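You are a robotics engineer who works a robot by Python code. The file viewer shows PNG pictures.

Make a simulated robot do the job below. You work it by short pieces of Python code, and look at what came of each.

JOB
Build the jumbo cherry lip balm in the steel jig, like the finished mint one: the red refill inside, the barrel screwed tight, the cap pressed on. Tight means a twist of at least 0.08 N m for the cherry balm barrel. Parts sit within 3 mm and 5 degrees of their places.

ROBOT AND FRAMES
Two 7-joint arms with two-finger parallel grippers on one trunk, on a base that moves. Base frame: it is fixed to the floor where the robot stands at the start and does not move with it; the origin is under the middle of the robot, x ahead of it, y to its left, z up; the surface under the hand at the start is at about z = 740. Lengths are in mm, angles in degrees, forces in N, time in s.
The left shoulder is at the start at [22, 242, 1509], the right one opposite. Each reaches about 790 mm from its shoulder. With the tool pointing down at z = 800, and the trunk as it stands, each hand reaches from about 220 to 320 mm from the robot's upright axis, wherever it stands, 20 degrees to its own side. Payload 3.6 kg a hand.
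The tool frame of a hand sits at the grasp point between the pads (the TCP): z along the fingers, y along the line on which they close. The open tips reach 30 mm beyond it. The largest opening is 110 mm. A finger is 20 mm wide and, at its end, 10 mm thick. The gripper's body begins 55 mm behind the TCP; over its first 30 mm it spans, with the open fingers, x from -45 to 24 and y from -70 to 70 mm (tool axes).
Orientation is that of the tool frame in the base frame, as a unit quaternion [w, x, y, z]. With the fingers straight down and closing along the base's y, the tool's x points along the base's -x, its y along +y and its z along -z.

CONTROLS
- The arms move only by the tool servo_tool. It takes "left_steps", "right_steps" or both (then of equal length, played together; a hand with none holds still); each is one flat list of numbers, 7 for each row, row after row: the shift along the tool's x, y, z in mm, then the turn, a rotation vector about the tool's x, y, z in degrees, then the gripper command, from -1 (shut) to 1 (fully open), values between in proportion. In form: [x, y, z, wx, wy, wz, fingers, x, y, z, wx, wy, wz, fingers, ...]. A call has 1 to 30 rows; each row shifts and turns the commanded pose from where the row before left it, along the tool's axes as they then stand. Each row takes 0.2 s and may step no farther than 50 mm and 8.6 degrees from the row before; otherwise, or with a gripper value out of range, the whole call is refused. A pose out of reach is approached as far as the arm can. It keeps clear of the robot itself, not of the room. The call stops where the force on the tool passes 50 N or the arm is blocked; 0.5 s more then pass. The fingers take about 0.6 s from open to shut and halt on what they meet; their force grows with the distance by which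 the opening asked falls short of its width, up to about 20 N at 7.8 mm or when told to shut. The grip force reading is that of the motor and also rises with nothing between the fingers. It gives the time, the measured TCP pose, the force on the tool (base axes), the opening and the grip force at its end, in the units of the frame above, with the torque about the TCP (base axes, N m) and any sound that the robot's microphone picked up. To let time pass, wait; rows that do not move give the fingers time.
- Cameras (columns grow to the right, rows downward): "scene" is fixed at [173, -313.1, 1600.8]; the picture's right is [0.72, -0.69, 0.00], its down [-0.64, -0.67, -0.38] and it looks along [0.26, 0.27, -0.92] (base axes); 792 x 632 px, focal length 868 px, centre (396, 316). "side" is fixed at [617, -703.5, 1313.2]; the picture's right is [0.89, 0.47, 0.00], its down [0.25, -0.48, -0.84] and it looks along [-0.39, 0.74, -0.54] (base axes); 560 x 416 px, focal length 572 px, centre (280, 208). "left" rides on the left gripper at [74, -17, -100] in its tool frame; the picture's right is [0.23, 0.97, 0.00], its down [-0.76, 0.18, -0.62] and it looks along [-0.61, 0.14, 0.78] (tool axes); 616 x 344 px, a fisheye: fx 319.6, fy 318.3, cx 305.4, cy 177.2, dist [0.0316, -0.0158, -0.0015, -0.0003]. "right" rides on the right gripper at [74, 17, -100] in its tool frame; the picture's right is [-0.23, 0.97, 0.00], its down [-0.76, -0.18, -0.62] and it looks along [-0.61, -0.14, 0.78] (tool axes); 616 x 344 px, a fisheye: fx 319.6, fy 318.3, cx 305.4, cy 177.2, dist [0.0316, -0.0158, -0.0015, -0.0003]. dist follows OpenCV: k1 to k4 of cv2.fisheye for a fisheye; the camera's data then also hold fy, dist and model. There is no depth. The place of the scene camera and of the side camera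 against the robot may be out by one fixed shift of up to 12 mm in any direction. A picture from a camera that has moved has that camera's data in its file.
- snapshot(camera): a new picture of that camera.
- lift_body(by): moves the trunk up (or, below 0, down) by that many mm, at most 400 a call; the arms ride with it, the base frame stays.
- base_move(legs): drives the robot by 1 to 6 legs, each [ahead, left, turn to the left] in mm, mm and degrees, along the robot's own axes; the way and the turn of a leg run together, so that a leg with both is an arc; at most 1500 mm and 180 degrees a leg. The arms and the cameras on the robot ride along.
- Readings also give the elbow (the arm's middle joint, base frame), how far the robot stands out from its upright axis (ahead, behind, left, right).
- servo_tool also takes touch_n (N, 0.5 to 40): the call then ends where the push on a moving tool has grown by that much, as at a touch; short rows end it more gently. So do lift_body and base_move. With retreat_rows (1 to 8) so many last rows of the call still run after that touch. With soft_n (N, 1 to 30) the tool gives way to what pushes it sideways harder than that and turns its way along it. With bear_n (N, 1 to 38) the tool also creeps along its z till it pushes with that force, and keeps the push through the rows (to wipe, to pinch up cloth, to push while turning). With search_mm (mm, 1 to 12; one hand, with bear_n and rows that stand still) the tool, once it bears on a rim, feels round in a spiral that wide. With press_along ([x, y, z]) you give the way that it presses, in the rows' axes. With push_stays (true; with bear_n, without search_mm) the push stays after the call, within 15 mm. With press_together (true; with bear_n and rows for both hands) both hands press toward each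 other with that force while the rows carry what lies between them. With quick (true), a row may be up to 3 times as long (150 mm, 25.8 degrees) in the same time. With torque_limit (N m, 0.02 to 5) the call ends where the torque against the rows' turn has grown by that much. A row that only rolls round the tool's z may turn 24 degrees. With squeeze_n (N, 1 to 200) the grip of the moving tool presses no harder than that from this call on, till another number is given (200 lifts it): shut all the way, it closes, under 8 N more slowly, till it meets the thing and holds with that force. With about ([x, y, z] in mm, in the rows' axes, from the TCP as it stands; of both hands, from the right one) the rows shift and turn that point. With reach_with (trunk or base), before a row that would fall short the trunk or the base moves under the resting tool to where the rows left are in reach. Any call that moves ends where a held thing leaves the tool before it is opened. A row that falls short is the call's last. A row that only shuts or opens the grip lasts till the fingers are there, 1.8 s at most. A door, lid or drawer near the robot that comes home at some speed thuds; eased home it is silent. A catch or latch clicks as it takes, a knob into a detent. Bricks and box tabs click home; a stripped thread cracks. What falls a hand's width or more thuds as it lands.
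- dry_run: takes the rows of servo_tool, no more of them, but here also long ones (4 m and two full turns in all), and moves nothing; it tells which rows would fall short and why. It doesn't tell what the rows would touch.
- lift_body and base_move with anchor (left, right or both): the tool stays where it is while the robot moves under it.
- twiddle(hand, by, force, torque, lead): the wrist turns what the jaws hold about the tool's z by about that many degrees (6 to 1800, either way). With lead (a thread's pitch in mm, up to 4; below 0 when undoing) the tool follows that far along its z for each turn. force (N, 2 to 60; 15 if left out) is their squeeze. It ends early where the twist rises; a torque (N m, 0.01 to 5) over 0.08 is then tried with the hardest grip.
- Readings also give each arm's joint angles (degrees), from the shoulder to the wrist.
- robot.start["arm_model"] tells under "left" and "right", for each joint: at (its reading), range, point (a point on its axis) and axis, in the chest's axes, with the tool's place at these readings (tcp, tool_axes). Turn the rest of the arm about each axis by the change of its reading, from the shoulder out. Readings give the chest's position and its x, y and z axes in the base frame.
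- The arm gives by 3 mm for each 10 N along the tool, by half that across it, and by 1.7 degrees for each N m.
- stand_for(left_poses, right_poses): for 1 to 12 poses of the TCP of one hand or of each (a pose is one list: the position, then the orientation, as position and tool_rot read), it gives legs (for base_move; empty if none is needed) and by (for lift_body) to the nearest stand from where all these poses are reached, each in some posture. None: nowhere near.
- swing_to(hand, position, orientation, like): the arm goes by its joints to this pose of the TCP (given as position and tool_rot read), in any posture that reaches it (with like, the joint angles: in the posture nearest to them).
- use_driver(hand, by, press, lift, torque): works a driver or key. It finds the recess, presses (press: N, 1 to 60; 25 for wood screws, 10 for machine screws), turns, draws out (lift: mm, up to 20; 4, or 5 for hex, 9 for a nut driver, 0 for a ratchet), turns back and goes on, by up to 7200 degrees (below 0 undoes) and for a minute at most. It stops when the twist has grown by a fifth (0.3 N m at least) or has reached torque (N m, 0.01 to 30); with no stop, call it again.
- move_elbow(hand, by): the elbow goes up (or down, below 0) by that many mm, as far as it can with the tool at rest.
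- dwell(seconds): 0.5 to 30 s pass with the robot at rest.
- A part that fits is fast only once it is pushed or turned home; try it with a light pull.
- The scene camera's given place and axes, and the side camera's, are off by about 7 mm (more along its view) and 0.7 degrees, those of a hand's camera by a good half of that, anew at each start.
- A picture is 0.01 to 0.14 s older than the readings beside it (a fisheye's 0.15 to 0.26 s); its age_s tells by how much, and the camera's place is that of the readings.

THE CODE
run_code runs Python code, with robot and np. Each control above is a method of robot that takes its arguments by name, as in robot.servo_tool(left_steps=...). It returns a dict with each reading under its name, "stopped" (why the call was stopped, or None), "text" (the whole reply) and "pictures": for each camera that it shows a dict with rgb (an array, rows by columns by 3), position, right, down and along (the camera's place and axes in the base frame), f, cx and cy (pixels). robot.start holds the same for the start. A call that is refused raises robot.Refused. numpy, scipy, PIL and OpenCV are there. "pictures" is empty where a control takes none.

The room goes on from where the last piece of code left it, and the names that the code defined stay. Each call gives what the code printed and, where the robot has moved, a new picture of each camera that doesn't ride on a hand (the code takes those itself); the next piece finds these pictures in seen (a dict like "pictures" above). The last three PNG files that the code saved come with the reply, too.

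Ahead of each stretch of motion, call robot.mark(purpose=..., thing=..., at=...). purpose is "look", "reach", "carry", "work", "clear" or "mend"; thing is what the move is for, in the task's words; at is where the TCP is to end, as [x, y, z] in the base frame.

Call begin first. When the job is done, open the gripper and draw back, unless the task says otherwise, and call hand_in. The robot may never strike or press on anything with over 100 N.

Request:
begin()

```text
The code runs in /workdir/runs/start0.
clock: 0.0
left_position: [411.7, -1.5, 1094.1]
left_tool_rot: [0.0, 0.001, 1.0, 0.0]
left_force: [-0.8, 0.3, 0.3]
left_ft_torque: [-0.03, 0.0, -0.03]
left_grip_width: 110.0
left_grasp_force: 0.1
left_joint angles: [26.9, -10.4, -34.5, 75.3, 53.5, -129.1, 83.2]
left_elbow: [179.0, 167.5, 1249.6]
right_position: [343.1, -429.6, 1055.0]
right_tool_rot: [0.0, 0.0, 1.0, 0.0]
right_force: [-0.7, 0.0, -0.4]
right_ft_torque: [0.0, 0.0, -0.02]
right_grip_width: 110.1
right_grasp_force: 0.1
right_joint angles: [6.7, 9.9, 24.9, 93.0, 139.8, 129.3, 108.9]
right_elbow: [83.8, -305.3, 1208.8]
trunk travel left (down, up): [-622.0, 141.0]
robot x, y, heading: [-3.1, -2.8, 0.2]
stands out: [461.0, 281.0, 304.0, 500.0]
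chest position: [2.5, -0.7, 1507.5]
chest axes: [[1.0, 0.0, -0.0051], [0.0, 1.0, 0.0002], [0.0051, -0.0002, 1.0]]
at 0 s; pictures: scene, side
```

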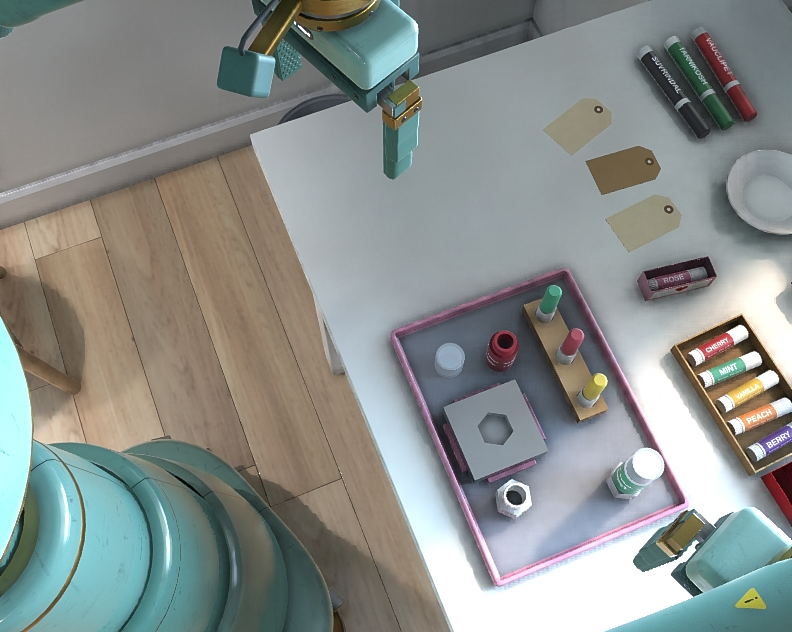

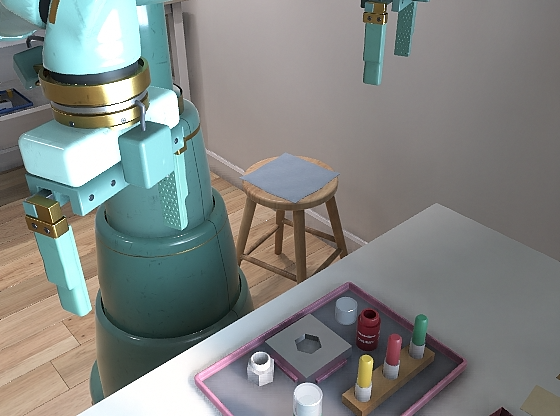

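```python
from PIL import Image
import cv2
print(robot.start.keys())
P=robot.start['pictures']
for k,v in P.items(): print(k,{a:b for a,b in v.items() if a!='rgb'})
def crop(p,box,s,name):
    im=Image.fromarray(np.asarray(p['rgb']).astype('uint8')).crop(box)
    im=im.resize((im.width*s,im.height*s),Image.LANCZOS); im.save(name)
crop(P['scene'],(380,255,700,600),4,'a.png')
crop(P['side'],(180,270,480,416),5,'b.png')
l=robot.snapshot(camera='left'); r=robot.snapshot(camera='right')
L0=l['pictures']['left'];R0=r['pictures']['right']
for p in (L0,R0): print({a:b for a,b in p.items() if a!='rgb'})
Image.fromarray(np.vstack([L0['rgb'],R0['rgb']])).resize((1232,1376),Image.LANCZOS).save('c.png')
print(robot.start['arm_model'])
```

```text
dict_keys(['stopped', 'text', 'clock', 'left_position', 'left_tool_rot', 'left_force', 'left_ft_torque', 'left_grip_width', 'left_grasp_force', 'left_joint angles', 'left_elbow', 'right_position', 'right_tool_rot', 'right_force', 'right_ft_torque', 'right_grip_width', 'right_grasp_force', 'right_joint angles', 'right_elbow', 'trunk travel left (down, up)', 'robot x, y, heading', 'stands out', 'chest position', 'chest axes', 'pictures', 'arm_model'])
scene {'position': array([ 173. , -313.1, 1600.8]), 'right': array([ 0.7208, -0.6932,  0.    ]), 'down': array([-0.6408, -0.6663, -0.3813]), 'along': array([ 0.2643,  0.2748, -0.9245]), 'f': 868.2, 'cx': 396.0, 'cy': 316.0, 'age_s': 0.087}
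right {'position': array([ 269.8, -413.7, 1155.8]), 'right': array([0.227 , 0.9739, 0.0011]), 'down': array([ 0.7618, -0.1782,  0.6229]), 'along': array([ 0.6068, -0.1406, -0.7823]), 'f': 319.6, 'cx': 305.4, 'cy': 177.2, 'fy': 318.3, 'dist': array([ 0.0316, -0.0158, -0.0015, -0.0003]), 'model': 'fisheye', 'age_s': 0.206}
left {'position': array([ 338.8,  -18.1, 1194.1]), 'right': array([-0.228 ,  0.9736, -0.    ]), 'down': array([0.7615, 0.1783, 0.6231]), 'along': array([ 0.6068,  0.1421, -0.782 ]), 'f': 319.6, 'cx': 305.4, 'cy': 177.2, 'fy': 318.3, 'dist': array([ 0.0316, -0.0158, -0.0015, -0.0003]), 'model': 'fisheye', 'age_s': 0.178}
side {'position': array([ 617. , -703.5, 1313.2]), 'right': array([0.8852, 0.4653, 0.    ]), 'down': array([ 0.2534, -0.482 , -0.8388]), 'along': array([-0.3903,  0.7424, -0.5445]), 'f': 571.5, 'cx': 280.0, 'cy': 208.0, 'age_s': 0.052}
{'position': array([ 338.8,  -18.1, 1194.1]), 'right': array([-0.228 ,  0.9736, -0.    ]), 'down': array([0.7615, 0.1783, 0.6231]), 'along': array([ 0.6068,  0.1421, -0.782 ]), 'f': 319.6, 'cx': 305.4, 'cy': 177.2, 'fy': 318.3, 'dist': array([ 0.0316, -0.0158, -0.0015, -0.0003]), 'model': 'fisheye', 'age_s': 0.178}
{'position': array([ 269.8, -413.7, 1155.8]), 'right': array([0.227 , 0.9739, 0.0011]), 'down': array([ 0.7618, -0.1782,  0.6229]), 'along': array([ 0.6068, -0.1406, -0.7823]), 'f': 319.6, 'cx': 305.4, 'cy': 177.2, 'fy': 318.3, 'dist': array([ 0.0316, -0.0158, -0.0015, -0.0003]), 'model': 'fisheye', 'age_s': 0.206}
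{'left': {'at': [26.86, -10.42, -34.48, 75.29, 53.48, -129.06, 83.23], 'range': [[-66.0, 170.0], [-23.0, 147.0], [-147.0, 147.0], [2.0, 144.0], [-164.0, 164.0], [-164.0, 164.0], [-172.0, 172.0]], 'point': [[19.5, 173.9, 0.2], [19.5, 242.0, 0.2], [61.2, 225.0, -81.9], [178.4, 169.3, -259.9], [257.6, 114.4, -267.3], [410.3, 0.0, -223.0], [410.5, 0.0, -278.0]], 'axis': [[0.0, -1.0, 0.0002], [0.8919, 0.0001, 0.4522], [-0.4447, 0.181, 0.8772], [-0.5723, -0.8108, -0.1229], [-0.7793, 0.5844, -0.2262], [-0.8623, -0.1021, 0.4959], [-0.0049, 0.0001, 1.0]], 'slides': [False, False, False, False, False, False, False], 'tcp': [411.2, 0.0, -413.0], 'tool_axes': [[-1.0, -0.0001, -0.0049], [-0.0001, 1.0, -0.0001], [0.0049, -0.0001, -1.0]]}, 'right': {'at': [6.7, 9.91, 24.86, 92.98, 139.83, 129.31, 108.88], 'range': [[-66.0, 170.0], [-23.0, 147.0], [-147.0, 147.0], [2.0, 144.0], [-164.0, 164.0], [-164.0, 164.0], [-172.0, 172.0]], 'point': [[19.5, -173.4, 0.3], [19.5, -241.5, 0.3], [30.3, -257.6, -91.3], [81.5, -307.3, -299.7], [167.8, -350.2, -306.9], [341.2, -429.4, -262.1], [341.5, -429.4, -317.1]], 'axis': [[0.0, -1.0, 0.0002], [-0.9931, 0.0, -0.117], [0.1152, -0.1723, -0.9783], [-0.4358, -0.8938, 0.106], [0.8855, -0.4045, 0.2287], [0.8214, 0.281, -0.4963], [0.0046, 0.0005, -1.0]], 'slides': [False, False, False, False, False, False, False], 'tcp': [342.1, -429.4, -452.1], 'tool_axes': [[-1.0, -0.0006, -0.0046], [-0.0006, 1.0, 0.0005], [0.0046, 0.0005, -1.0]]}}
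at 0 s; pictures: a.png, b.png, c.png
```

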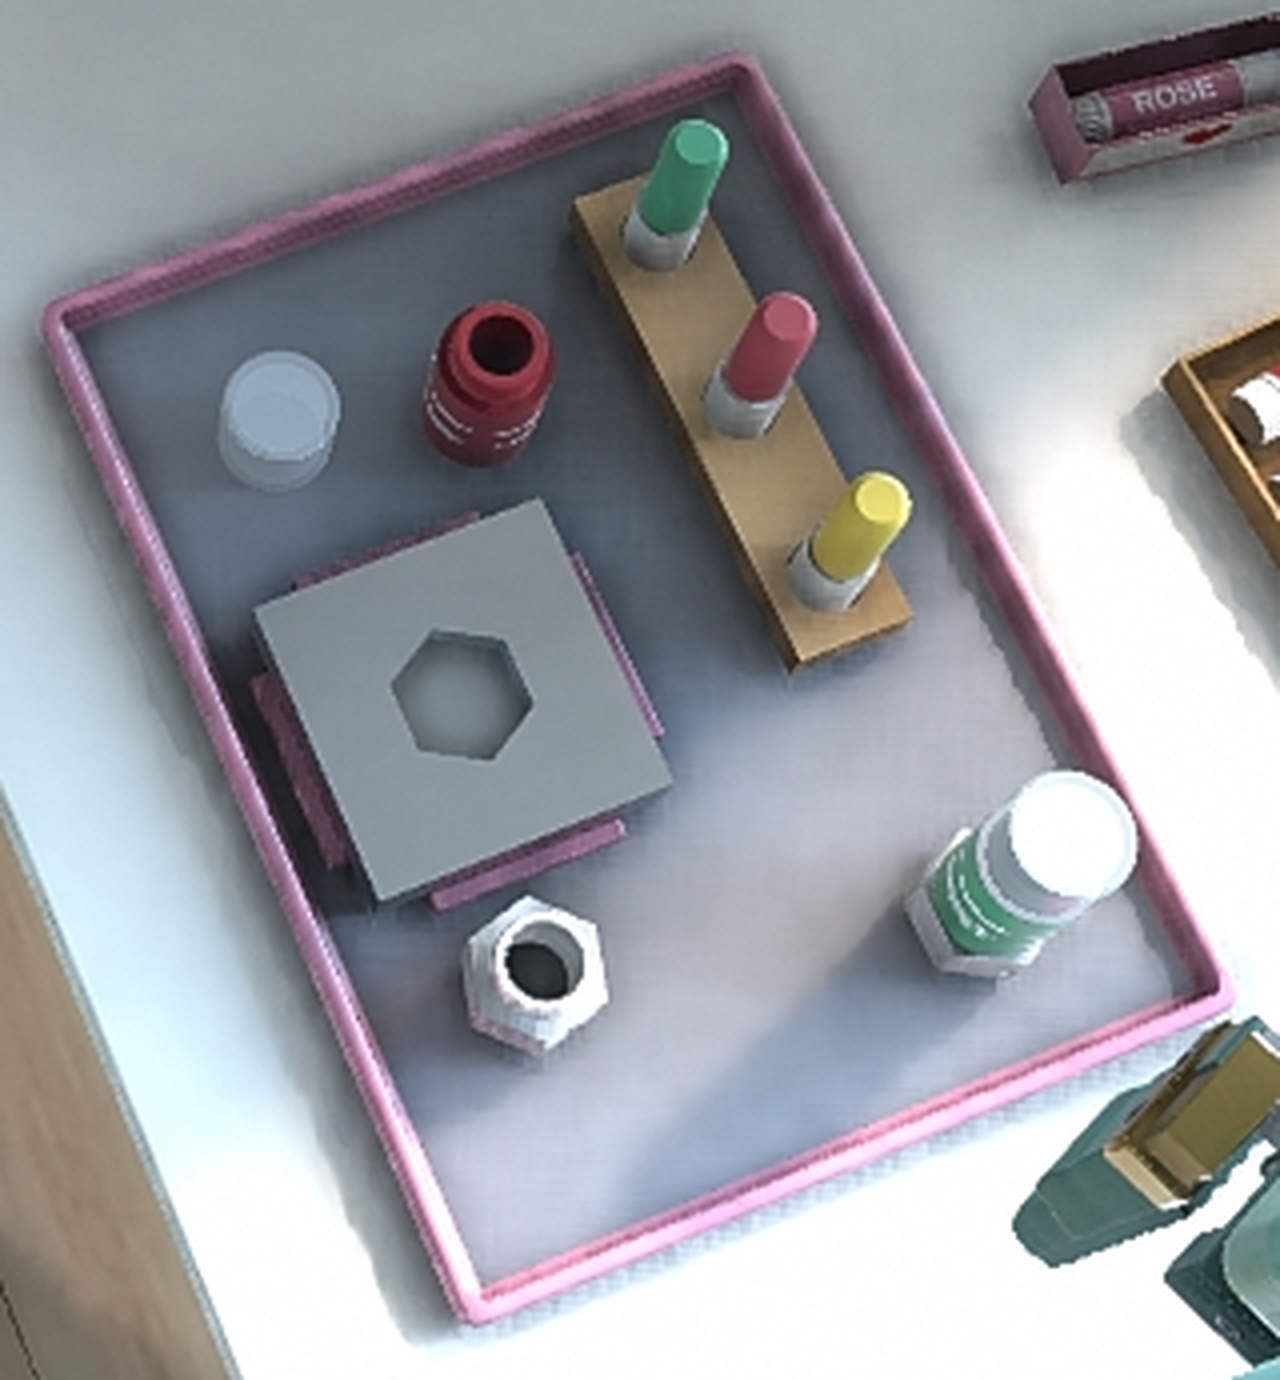

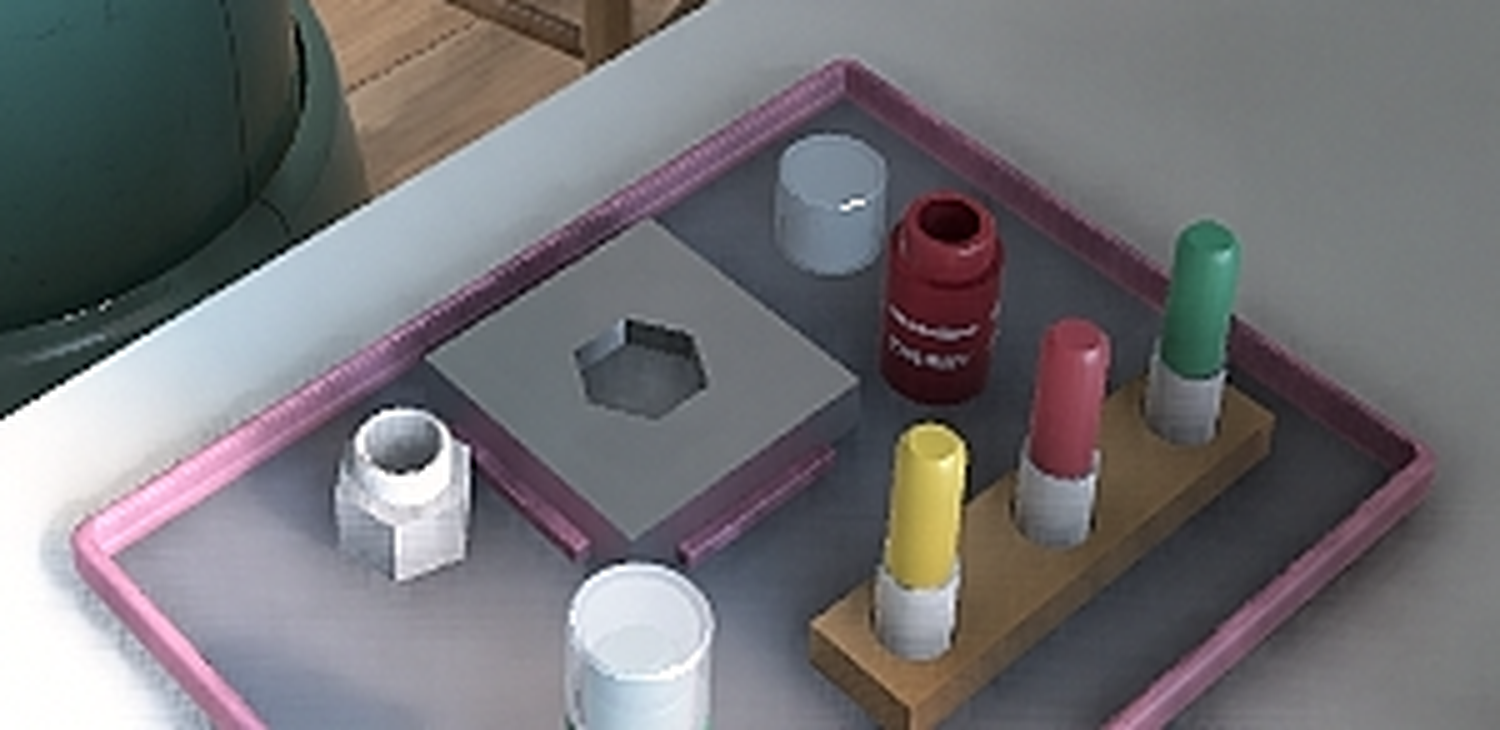

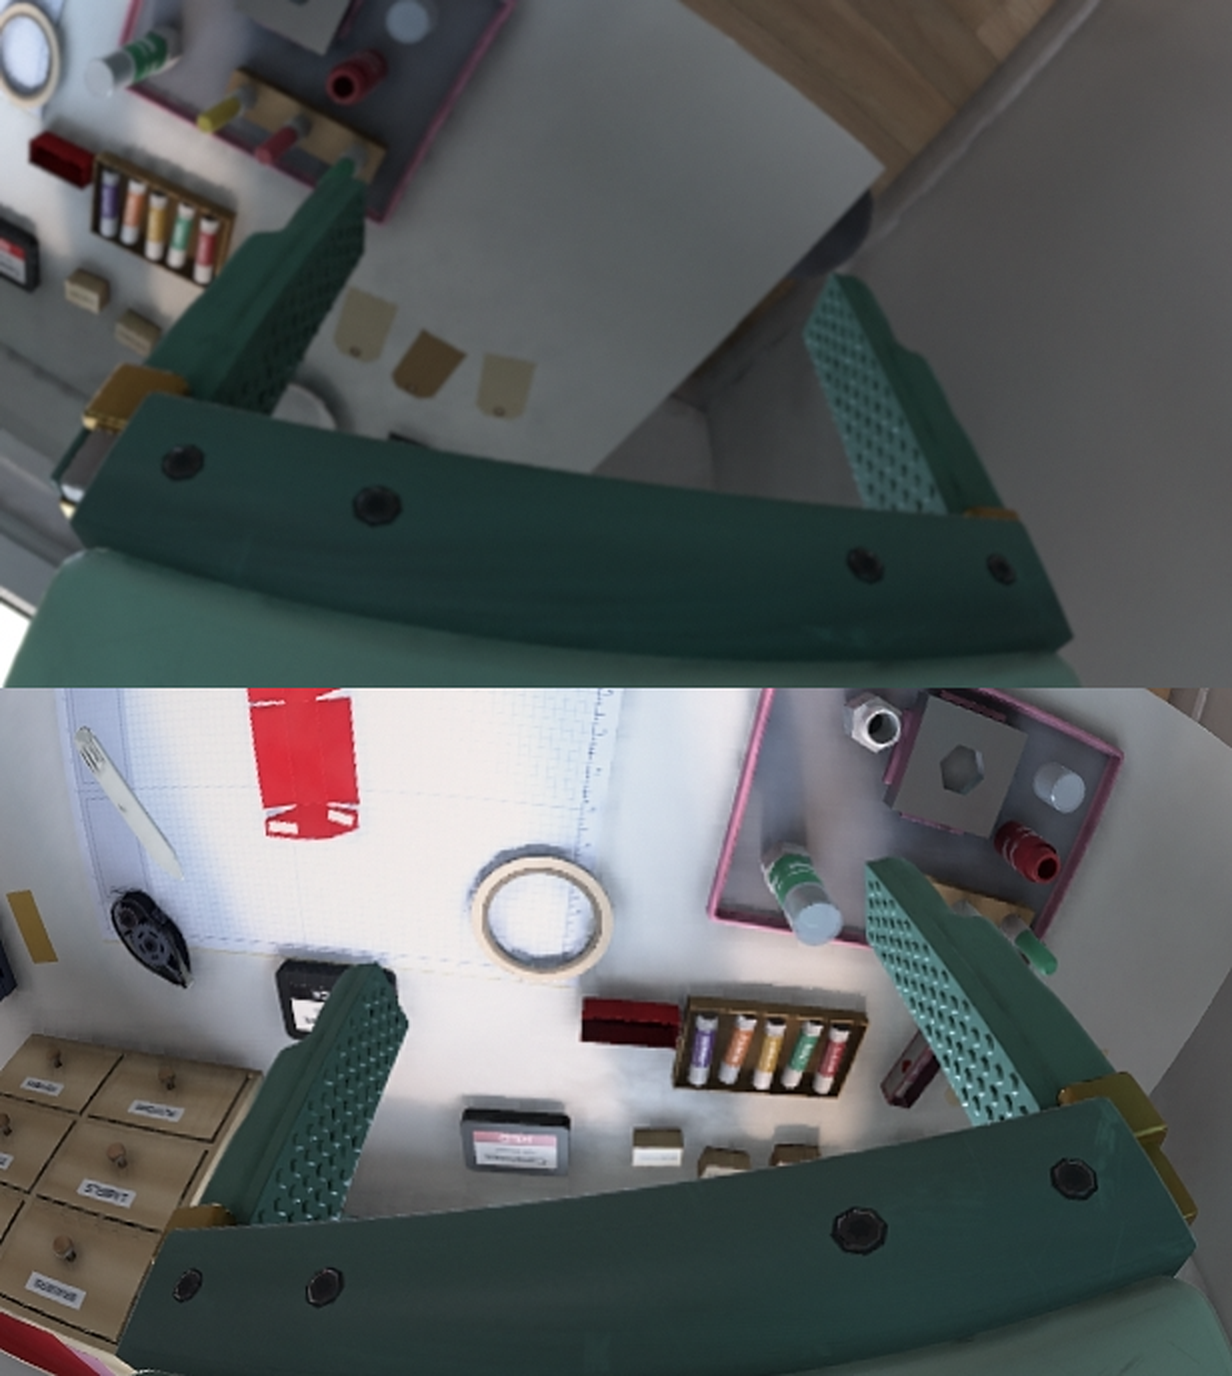

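```python
from PIL import ImageDraw
from scipy.spatial.transform import Rotation as Rot
from scipy.optimize import least_squares
def proj(p,X):
    X=np.atleast_2d(np.array(X,float))-np.array(p['position'])
    x=X@p['right'];y=X@p['down'];z=X@p['along']
    if p.get('model')=='fisheye':
        r=np.hypot(x,y);th=np.arctan2(r,z);k=p['dist']
        td=th*(1+k[0]*th**2+k[1]*th**4+k[2]*th**6+k[3]*th**8)
        s=td/np.maximum(r,1e-9)
        return np.c_[p['cx']+p['f']*x*s,p['cy']+p['fy']*y*s]
    return np.c_[p['cx']+p['f']*x/z,p['cy']+p['f']*y/z]
def ray(p,uv):
    a=(uv[0]-p['cx'])/p['f'];b=(uv[1]-p['cy'])/p.get('fy',p['f'])
    if p.get('model')=='fisheye':
        td=np.hypot(a,b);th=td;k=p['dist']
        for i in range(30): th=td/(1+k[0]*th**2+k[1]*th**4+k[2]*th**6+k[3]*th**8)
        s=np.sin(th)/max(td,1e-9); v=np.array([a*s,b*s,np.cos(th)])
    else: v=np.array([a,b,1.])
    d=v[0]*np.array(p['right'])+v[1]*np.array(p['down'])+v[2]*np.array(p['along'])
    return np.array(p['position'],float),d/np.linalg.norm(d)
def onz(p,uv,z):
    o,d=ray(p,uv);return o+d*(z-o[2])/d[2]
def tri(obs):
    A=np.zeros((3,3));b=np.zeros(3);rs=[ray(p,uv) for p,uv in obs]
    for o,d in rs:
        M=np.eye(3)-np.outer(d,d);A+=M;b+=M@o
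    X=np.linalg.solve(A,b)
    return X,[round(float(np.linalg.norm(np.cross(X-o,d))),1) for o,d in rs]
def zoom(p,box,s,name=None,pts=None,grid=10,gam=1.0,lines=None):
    a=np.asarray(p['rgb']).astype(float)/255
    im=Image.fromarray((255*a**gam).astype('uint8')).crop(box)
    im=im.resize((im.width*s,im.height*s),Image.BICUBIC);d=ImageDraw.Draw(im)
    if grid:
        for u in range((box[0]//grid+1)*grid,box[2],grid):
            d.line([((u-box[0])*s,0),((u-box[0])*s,8)],fill=(255,255,0));d.text(((u-box[0])*s+2,8),str(u),fill=(255,255,0))
        for v in range((box[1]//grid+1)*grid,box[3],grid):
            d.line([(0,(v-box[1])*s),(8,(v-box[1])*s)],fill=(255,255,0));d.text((10,(v-box[1])*s-4),str(v),fill=(255,255,0))
    if pts is not None:
        for u,v in pts:
            x=(u-box[0])*s;y=(v-box[1])*s;d.ellipse([x-1.5,y-1.5,x+1.5,y+1.5],fill=(0,255,0))
    if lines is not None:
        for L in lines: d.line([((u-box[0])*s,(v-box[1])*s) for u,v in L],fill=(0,255,0))
    if name: im.save(name)
    return im
S0=P['scene'];D0=P['side']
np.set_printoptions(precision=2,suppress=True,linewidth=160)
zoom(S0,(430,370,560,530),8,'a.png')
zoom(D0,(235,290,395,400),8,'b.png')
zoom(R0,(400,0,570,110),8,'c.png')
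```

```text
at 0 s; pictures: a.png, b.png, c.png
```

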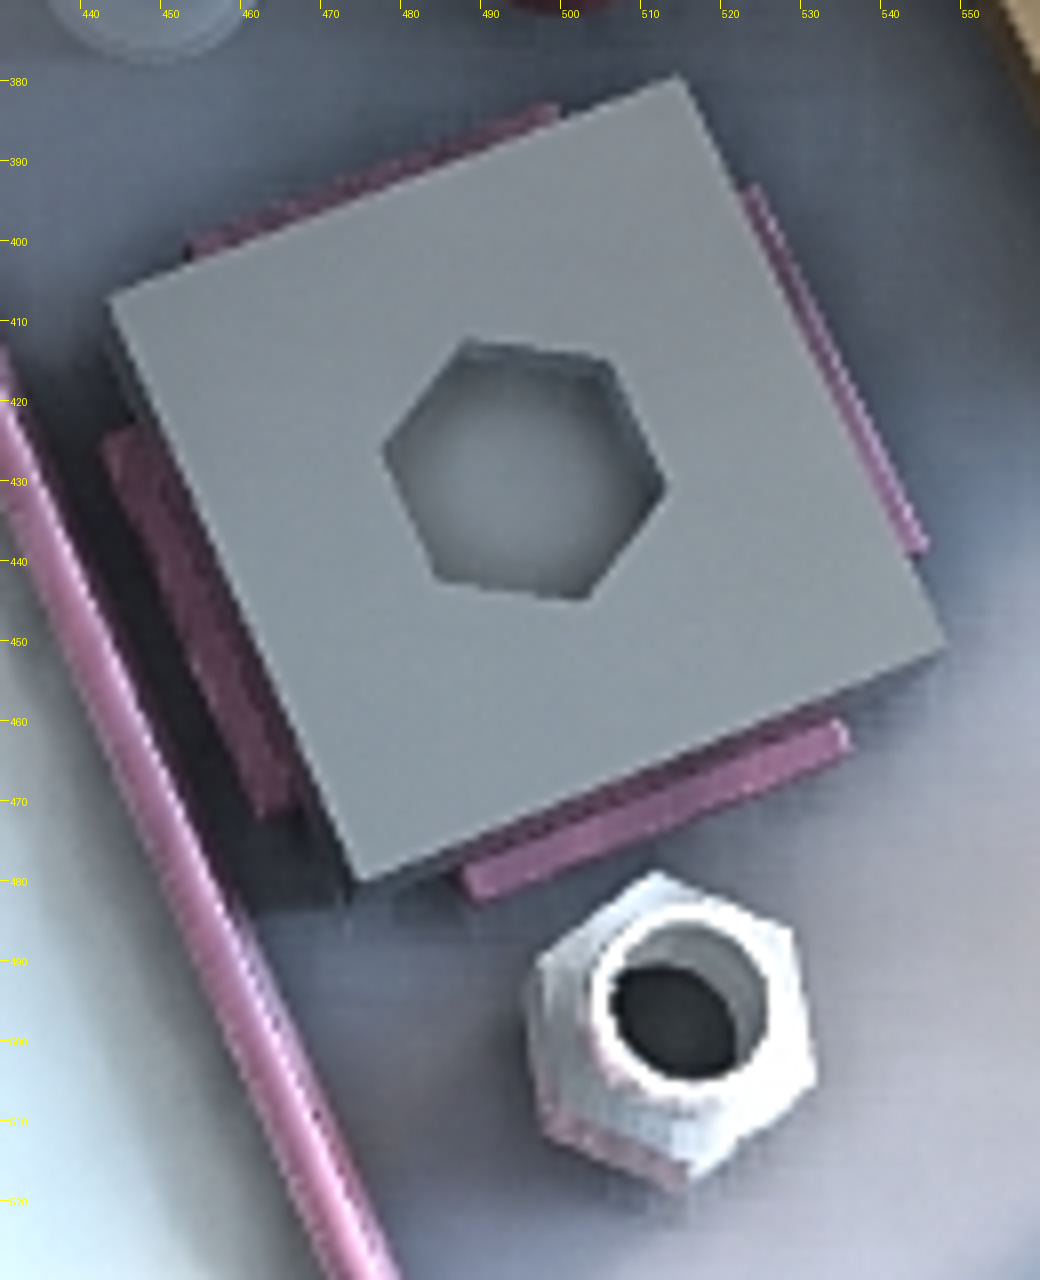

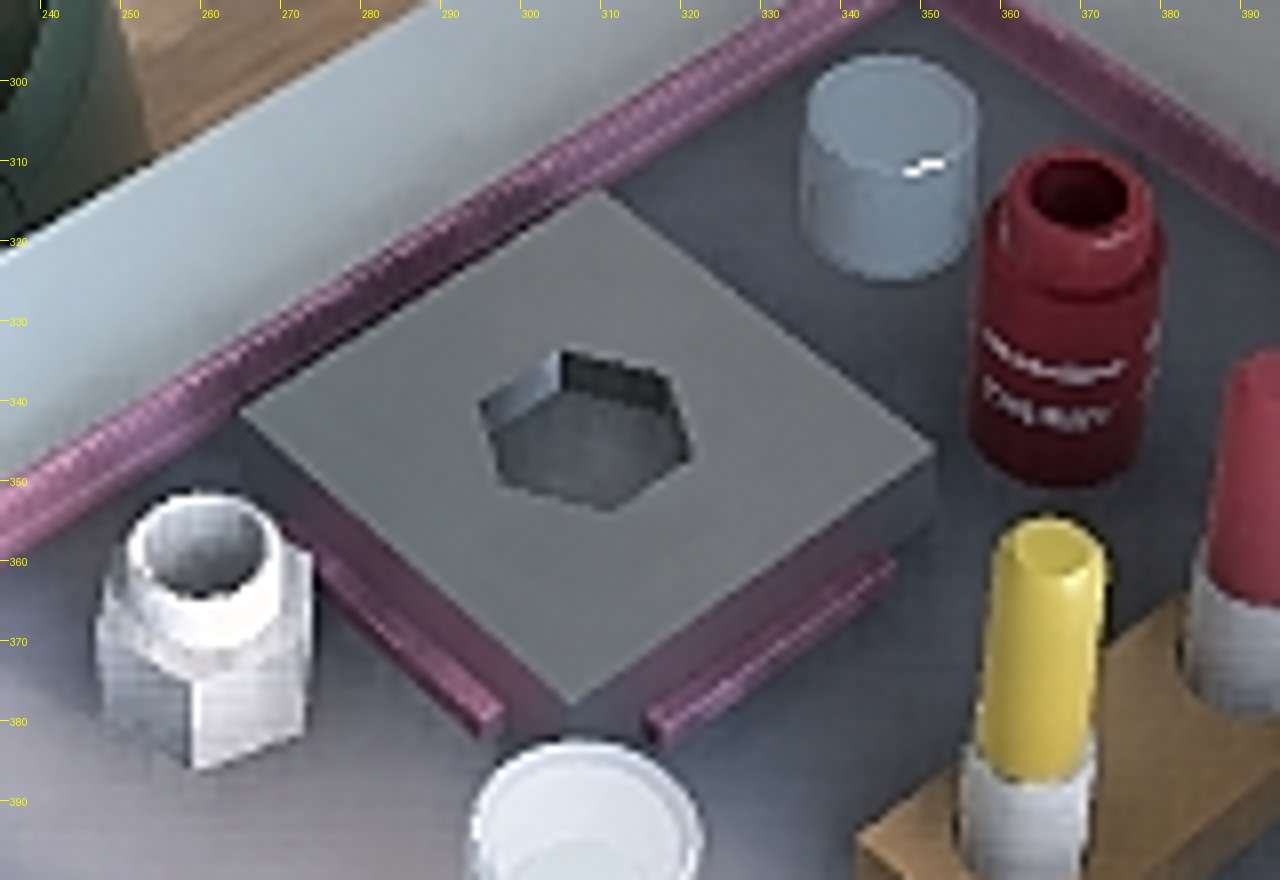

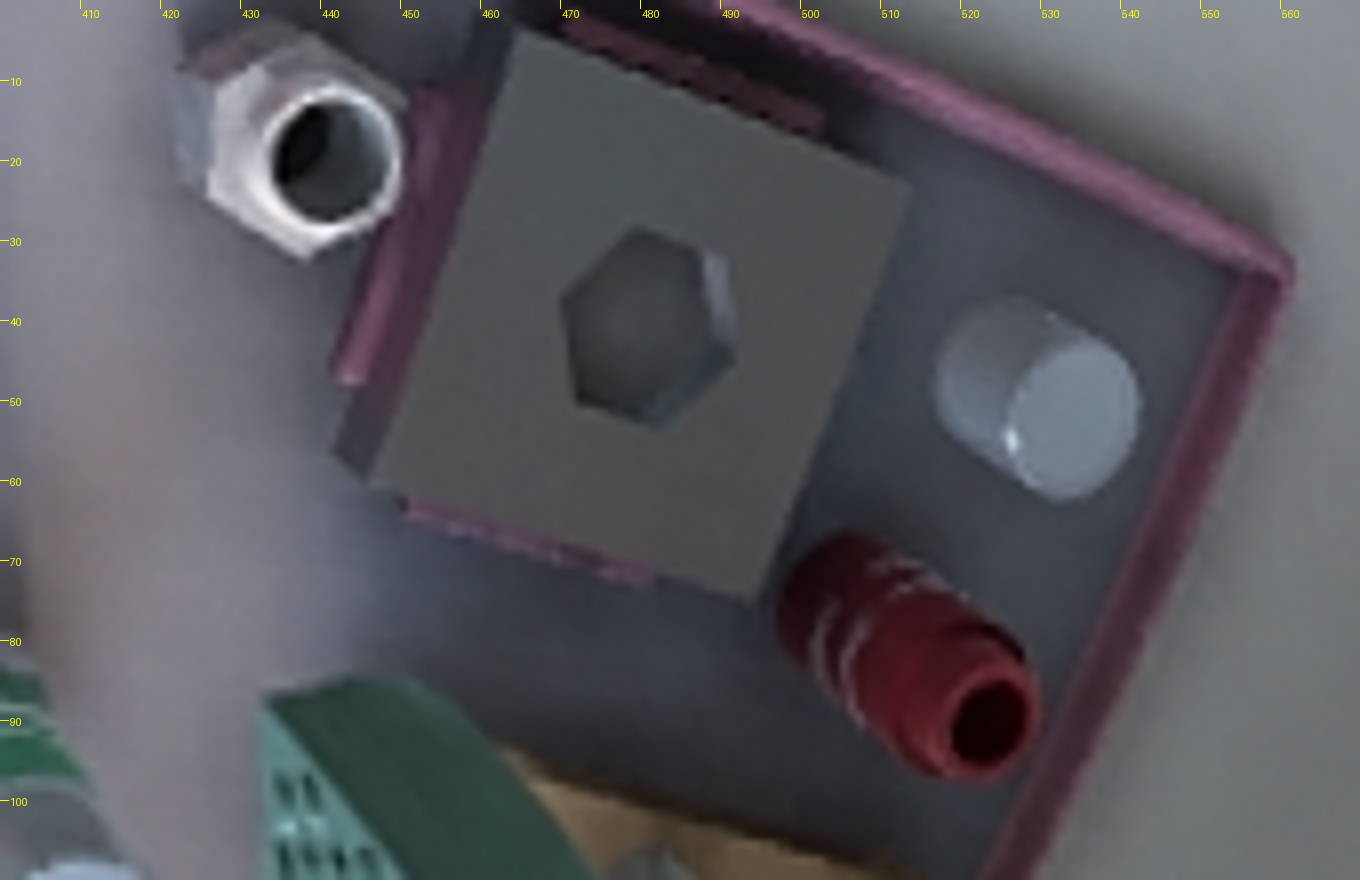

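```python
zoom(S0,(420,270,620,430),6,'a.png')
zoom(D0,(280,275,475,416),7,'b.png')
zoom(L0,(20,0,270,130),6,'c.png',gam=0.7)
```

```text
at 0 s; pictures: a.png, b.png, c.png
```

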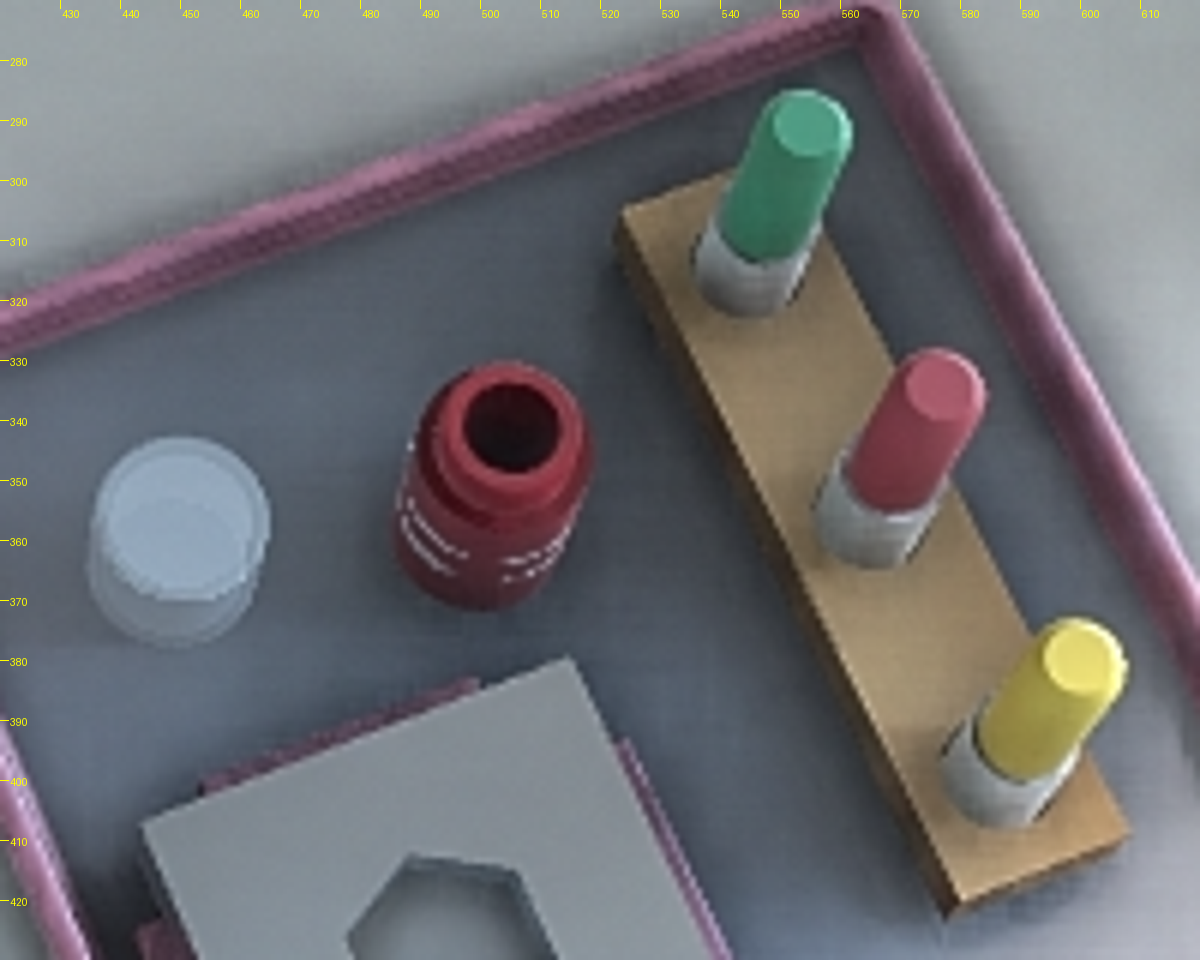

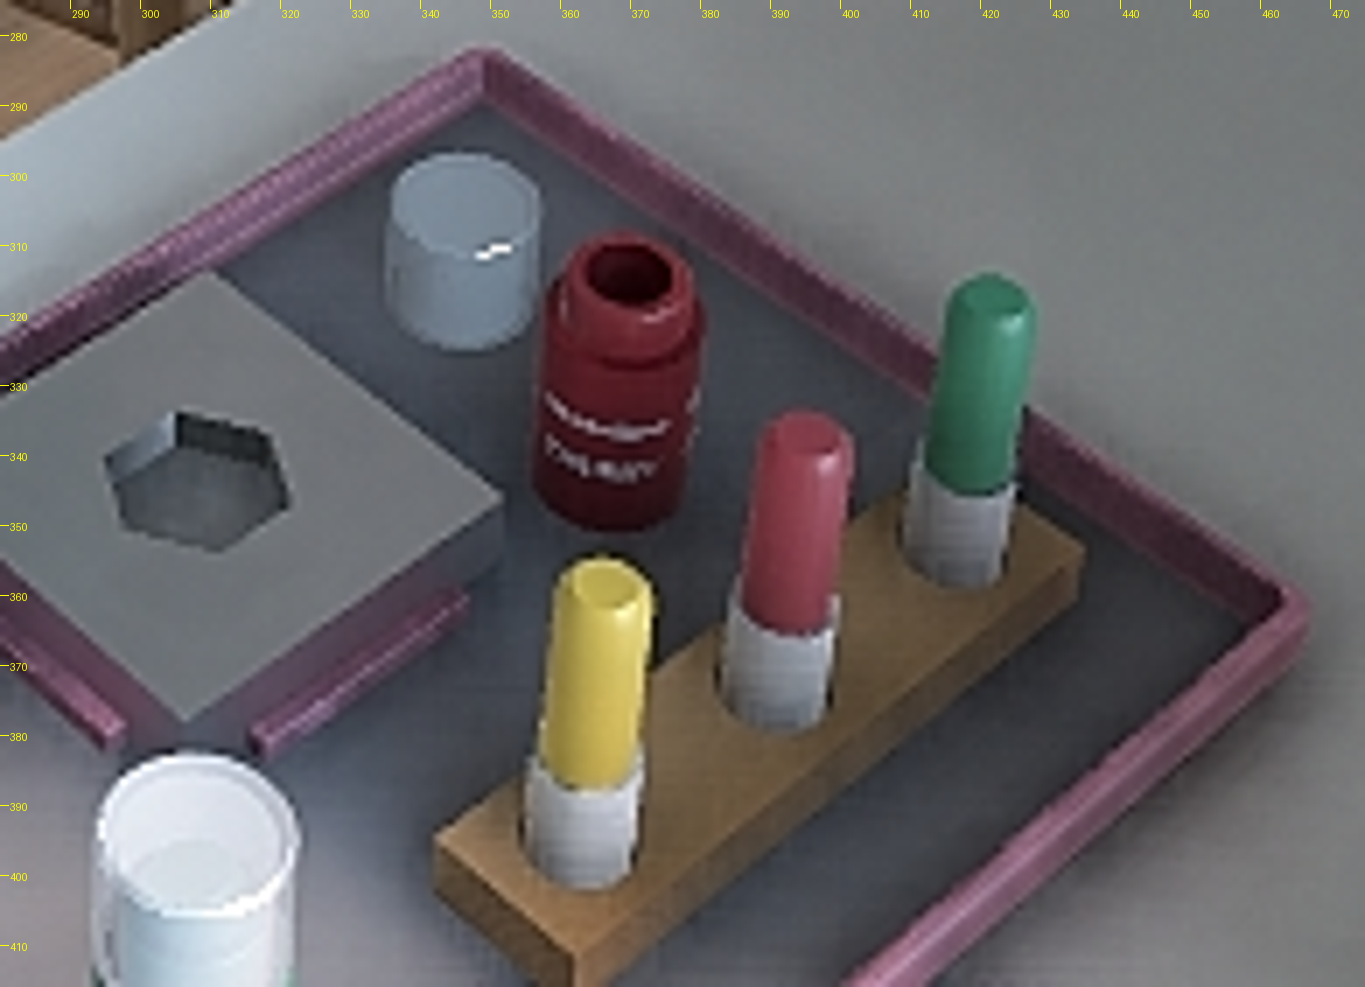

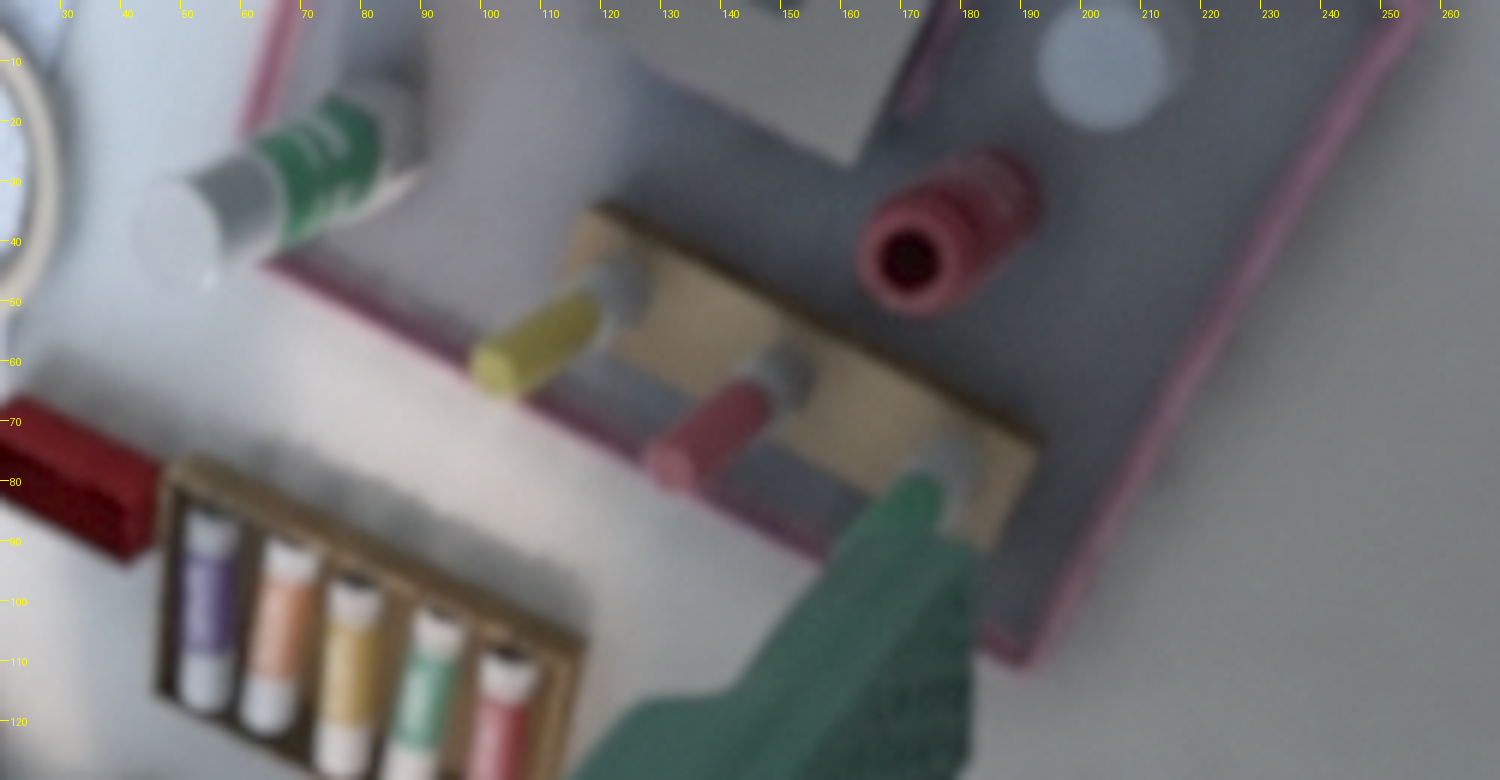

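```python
zoom(S0,(590,430,730,590),8,'a.png')
i1=zoom(S0,(360,80,440,190),8); i2=zoom(D0,(350,0,430,110),8)
im=Image.new('RGB',(1280,880));im.paste(i1,(0,0));im.paste(i2,(640,0));im.save('b.png')
zoom(R0,(345,60,465,150),10,'c.png')
```

```text
at 0 s; pictures: a.png, b.png, c.png
```

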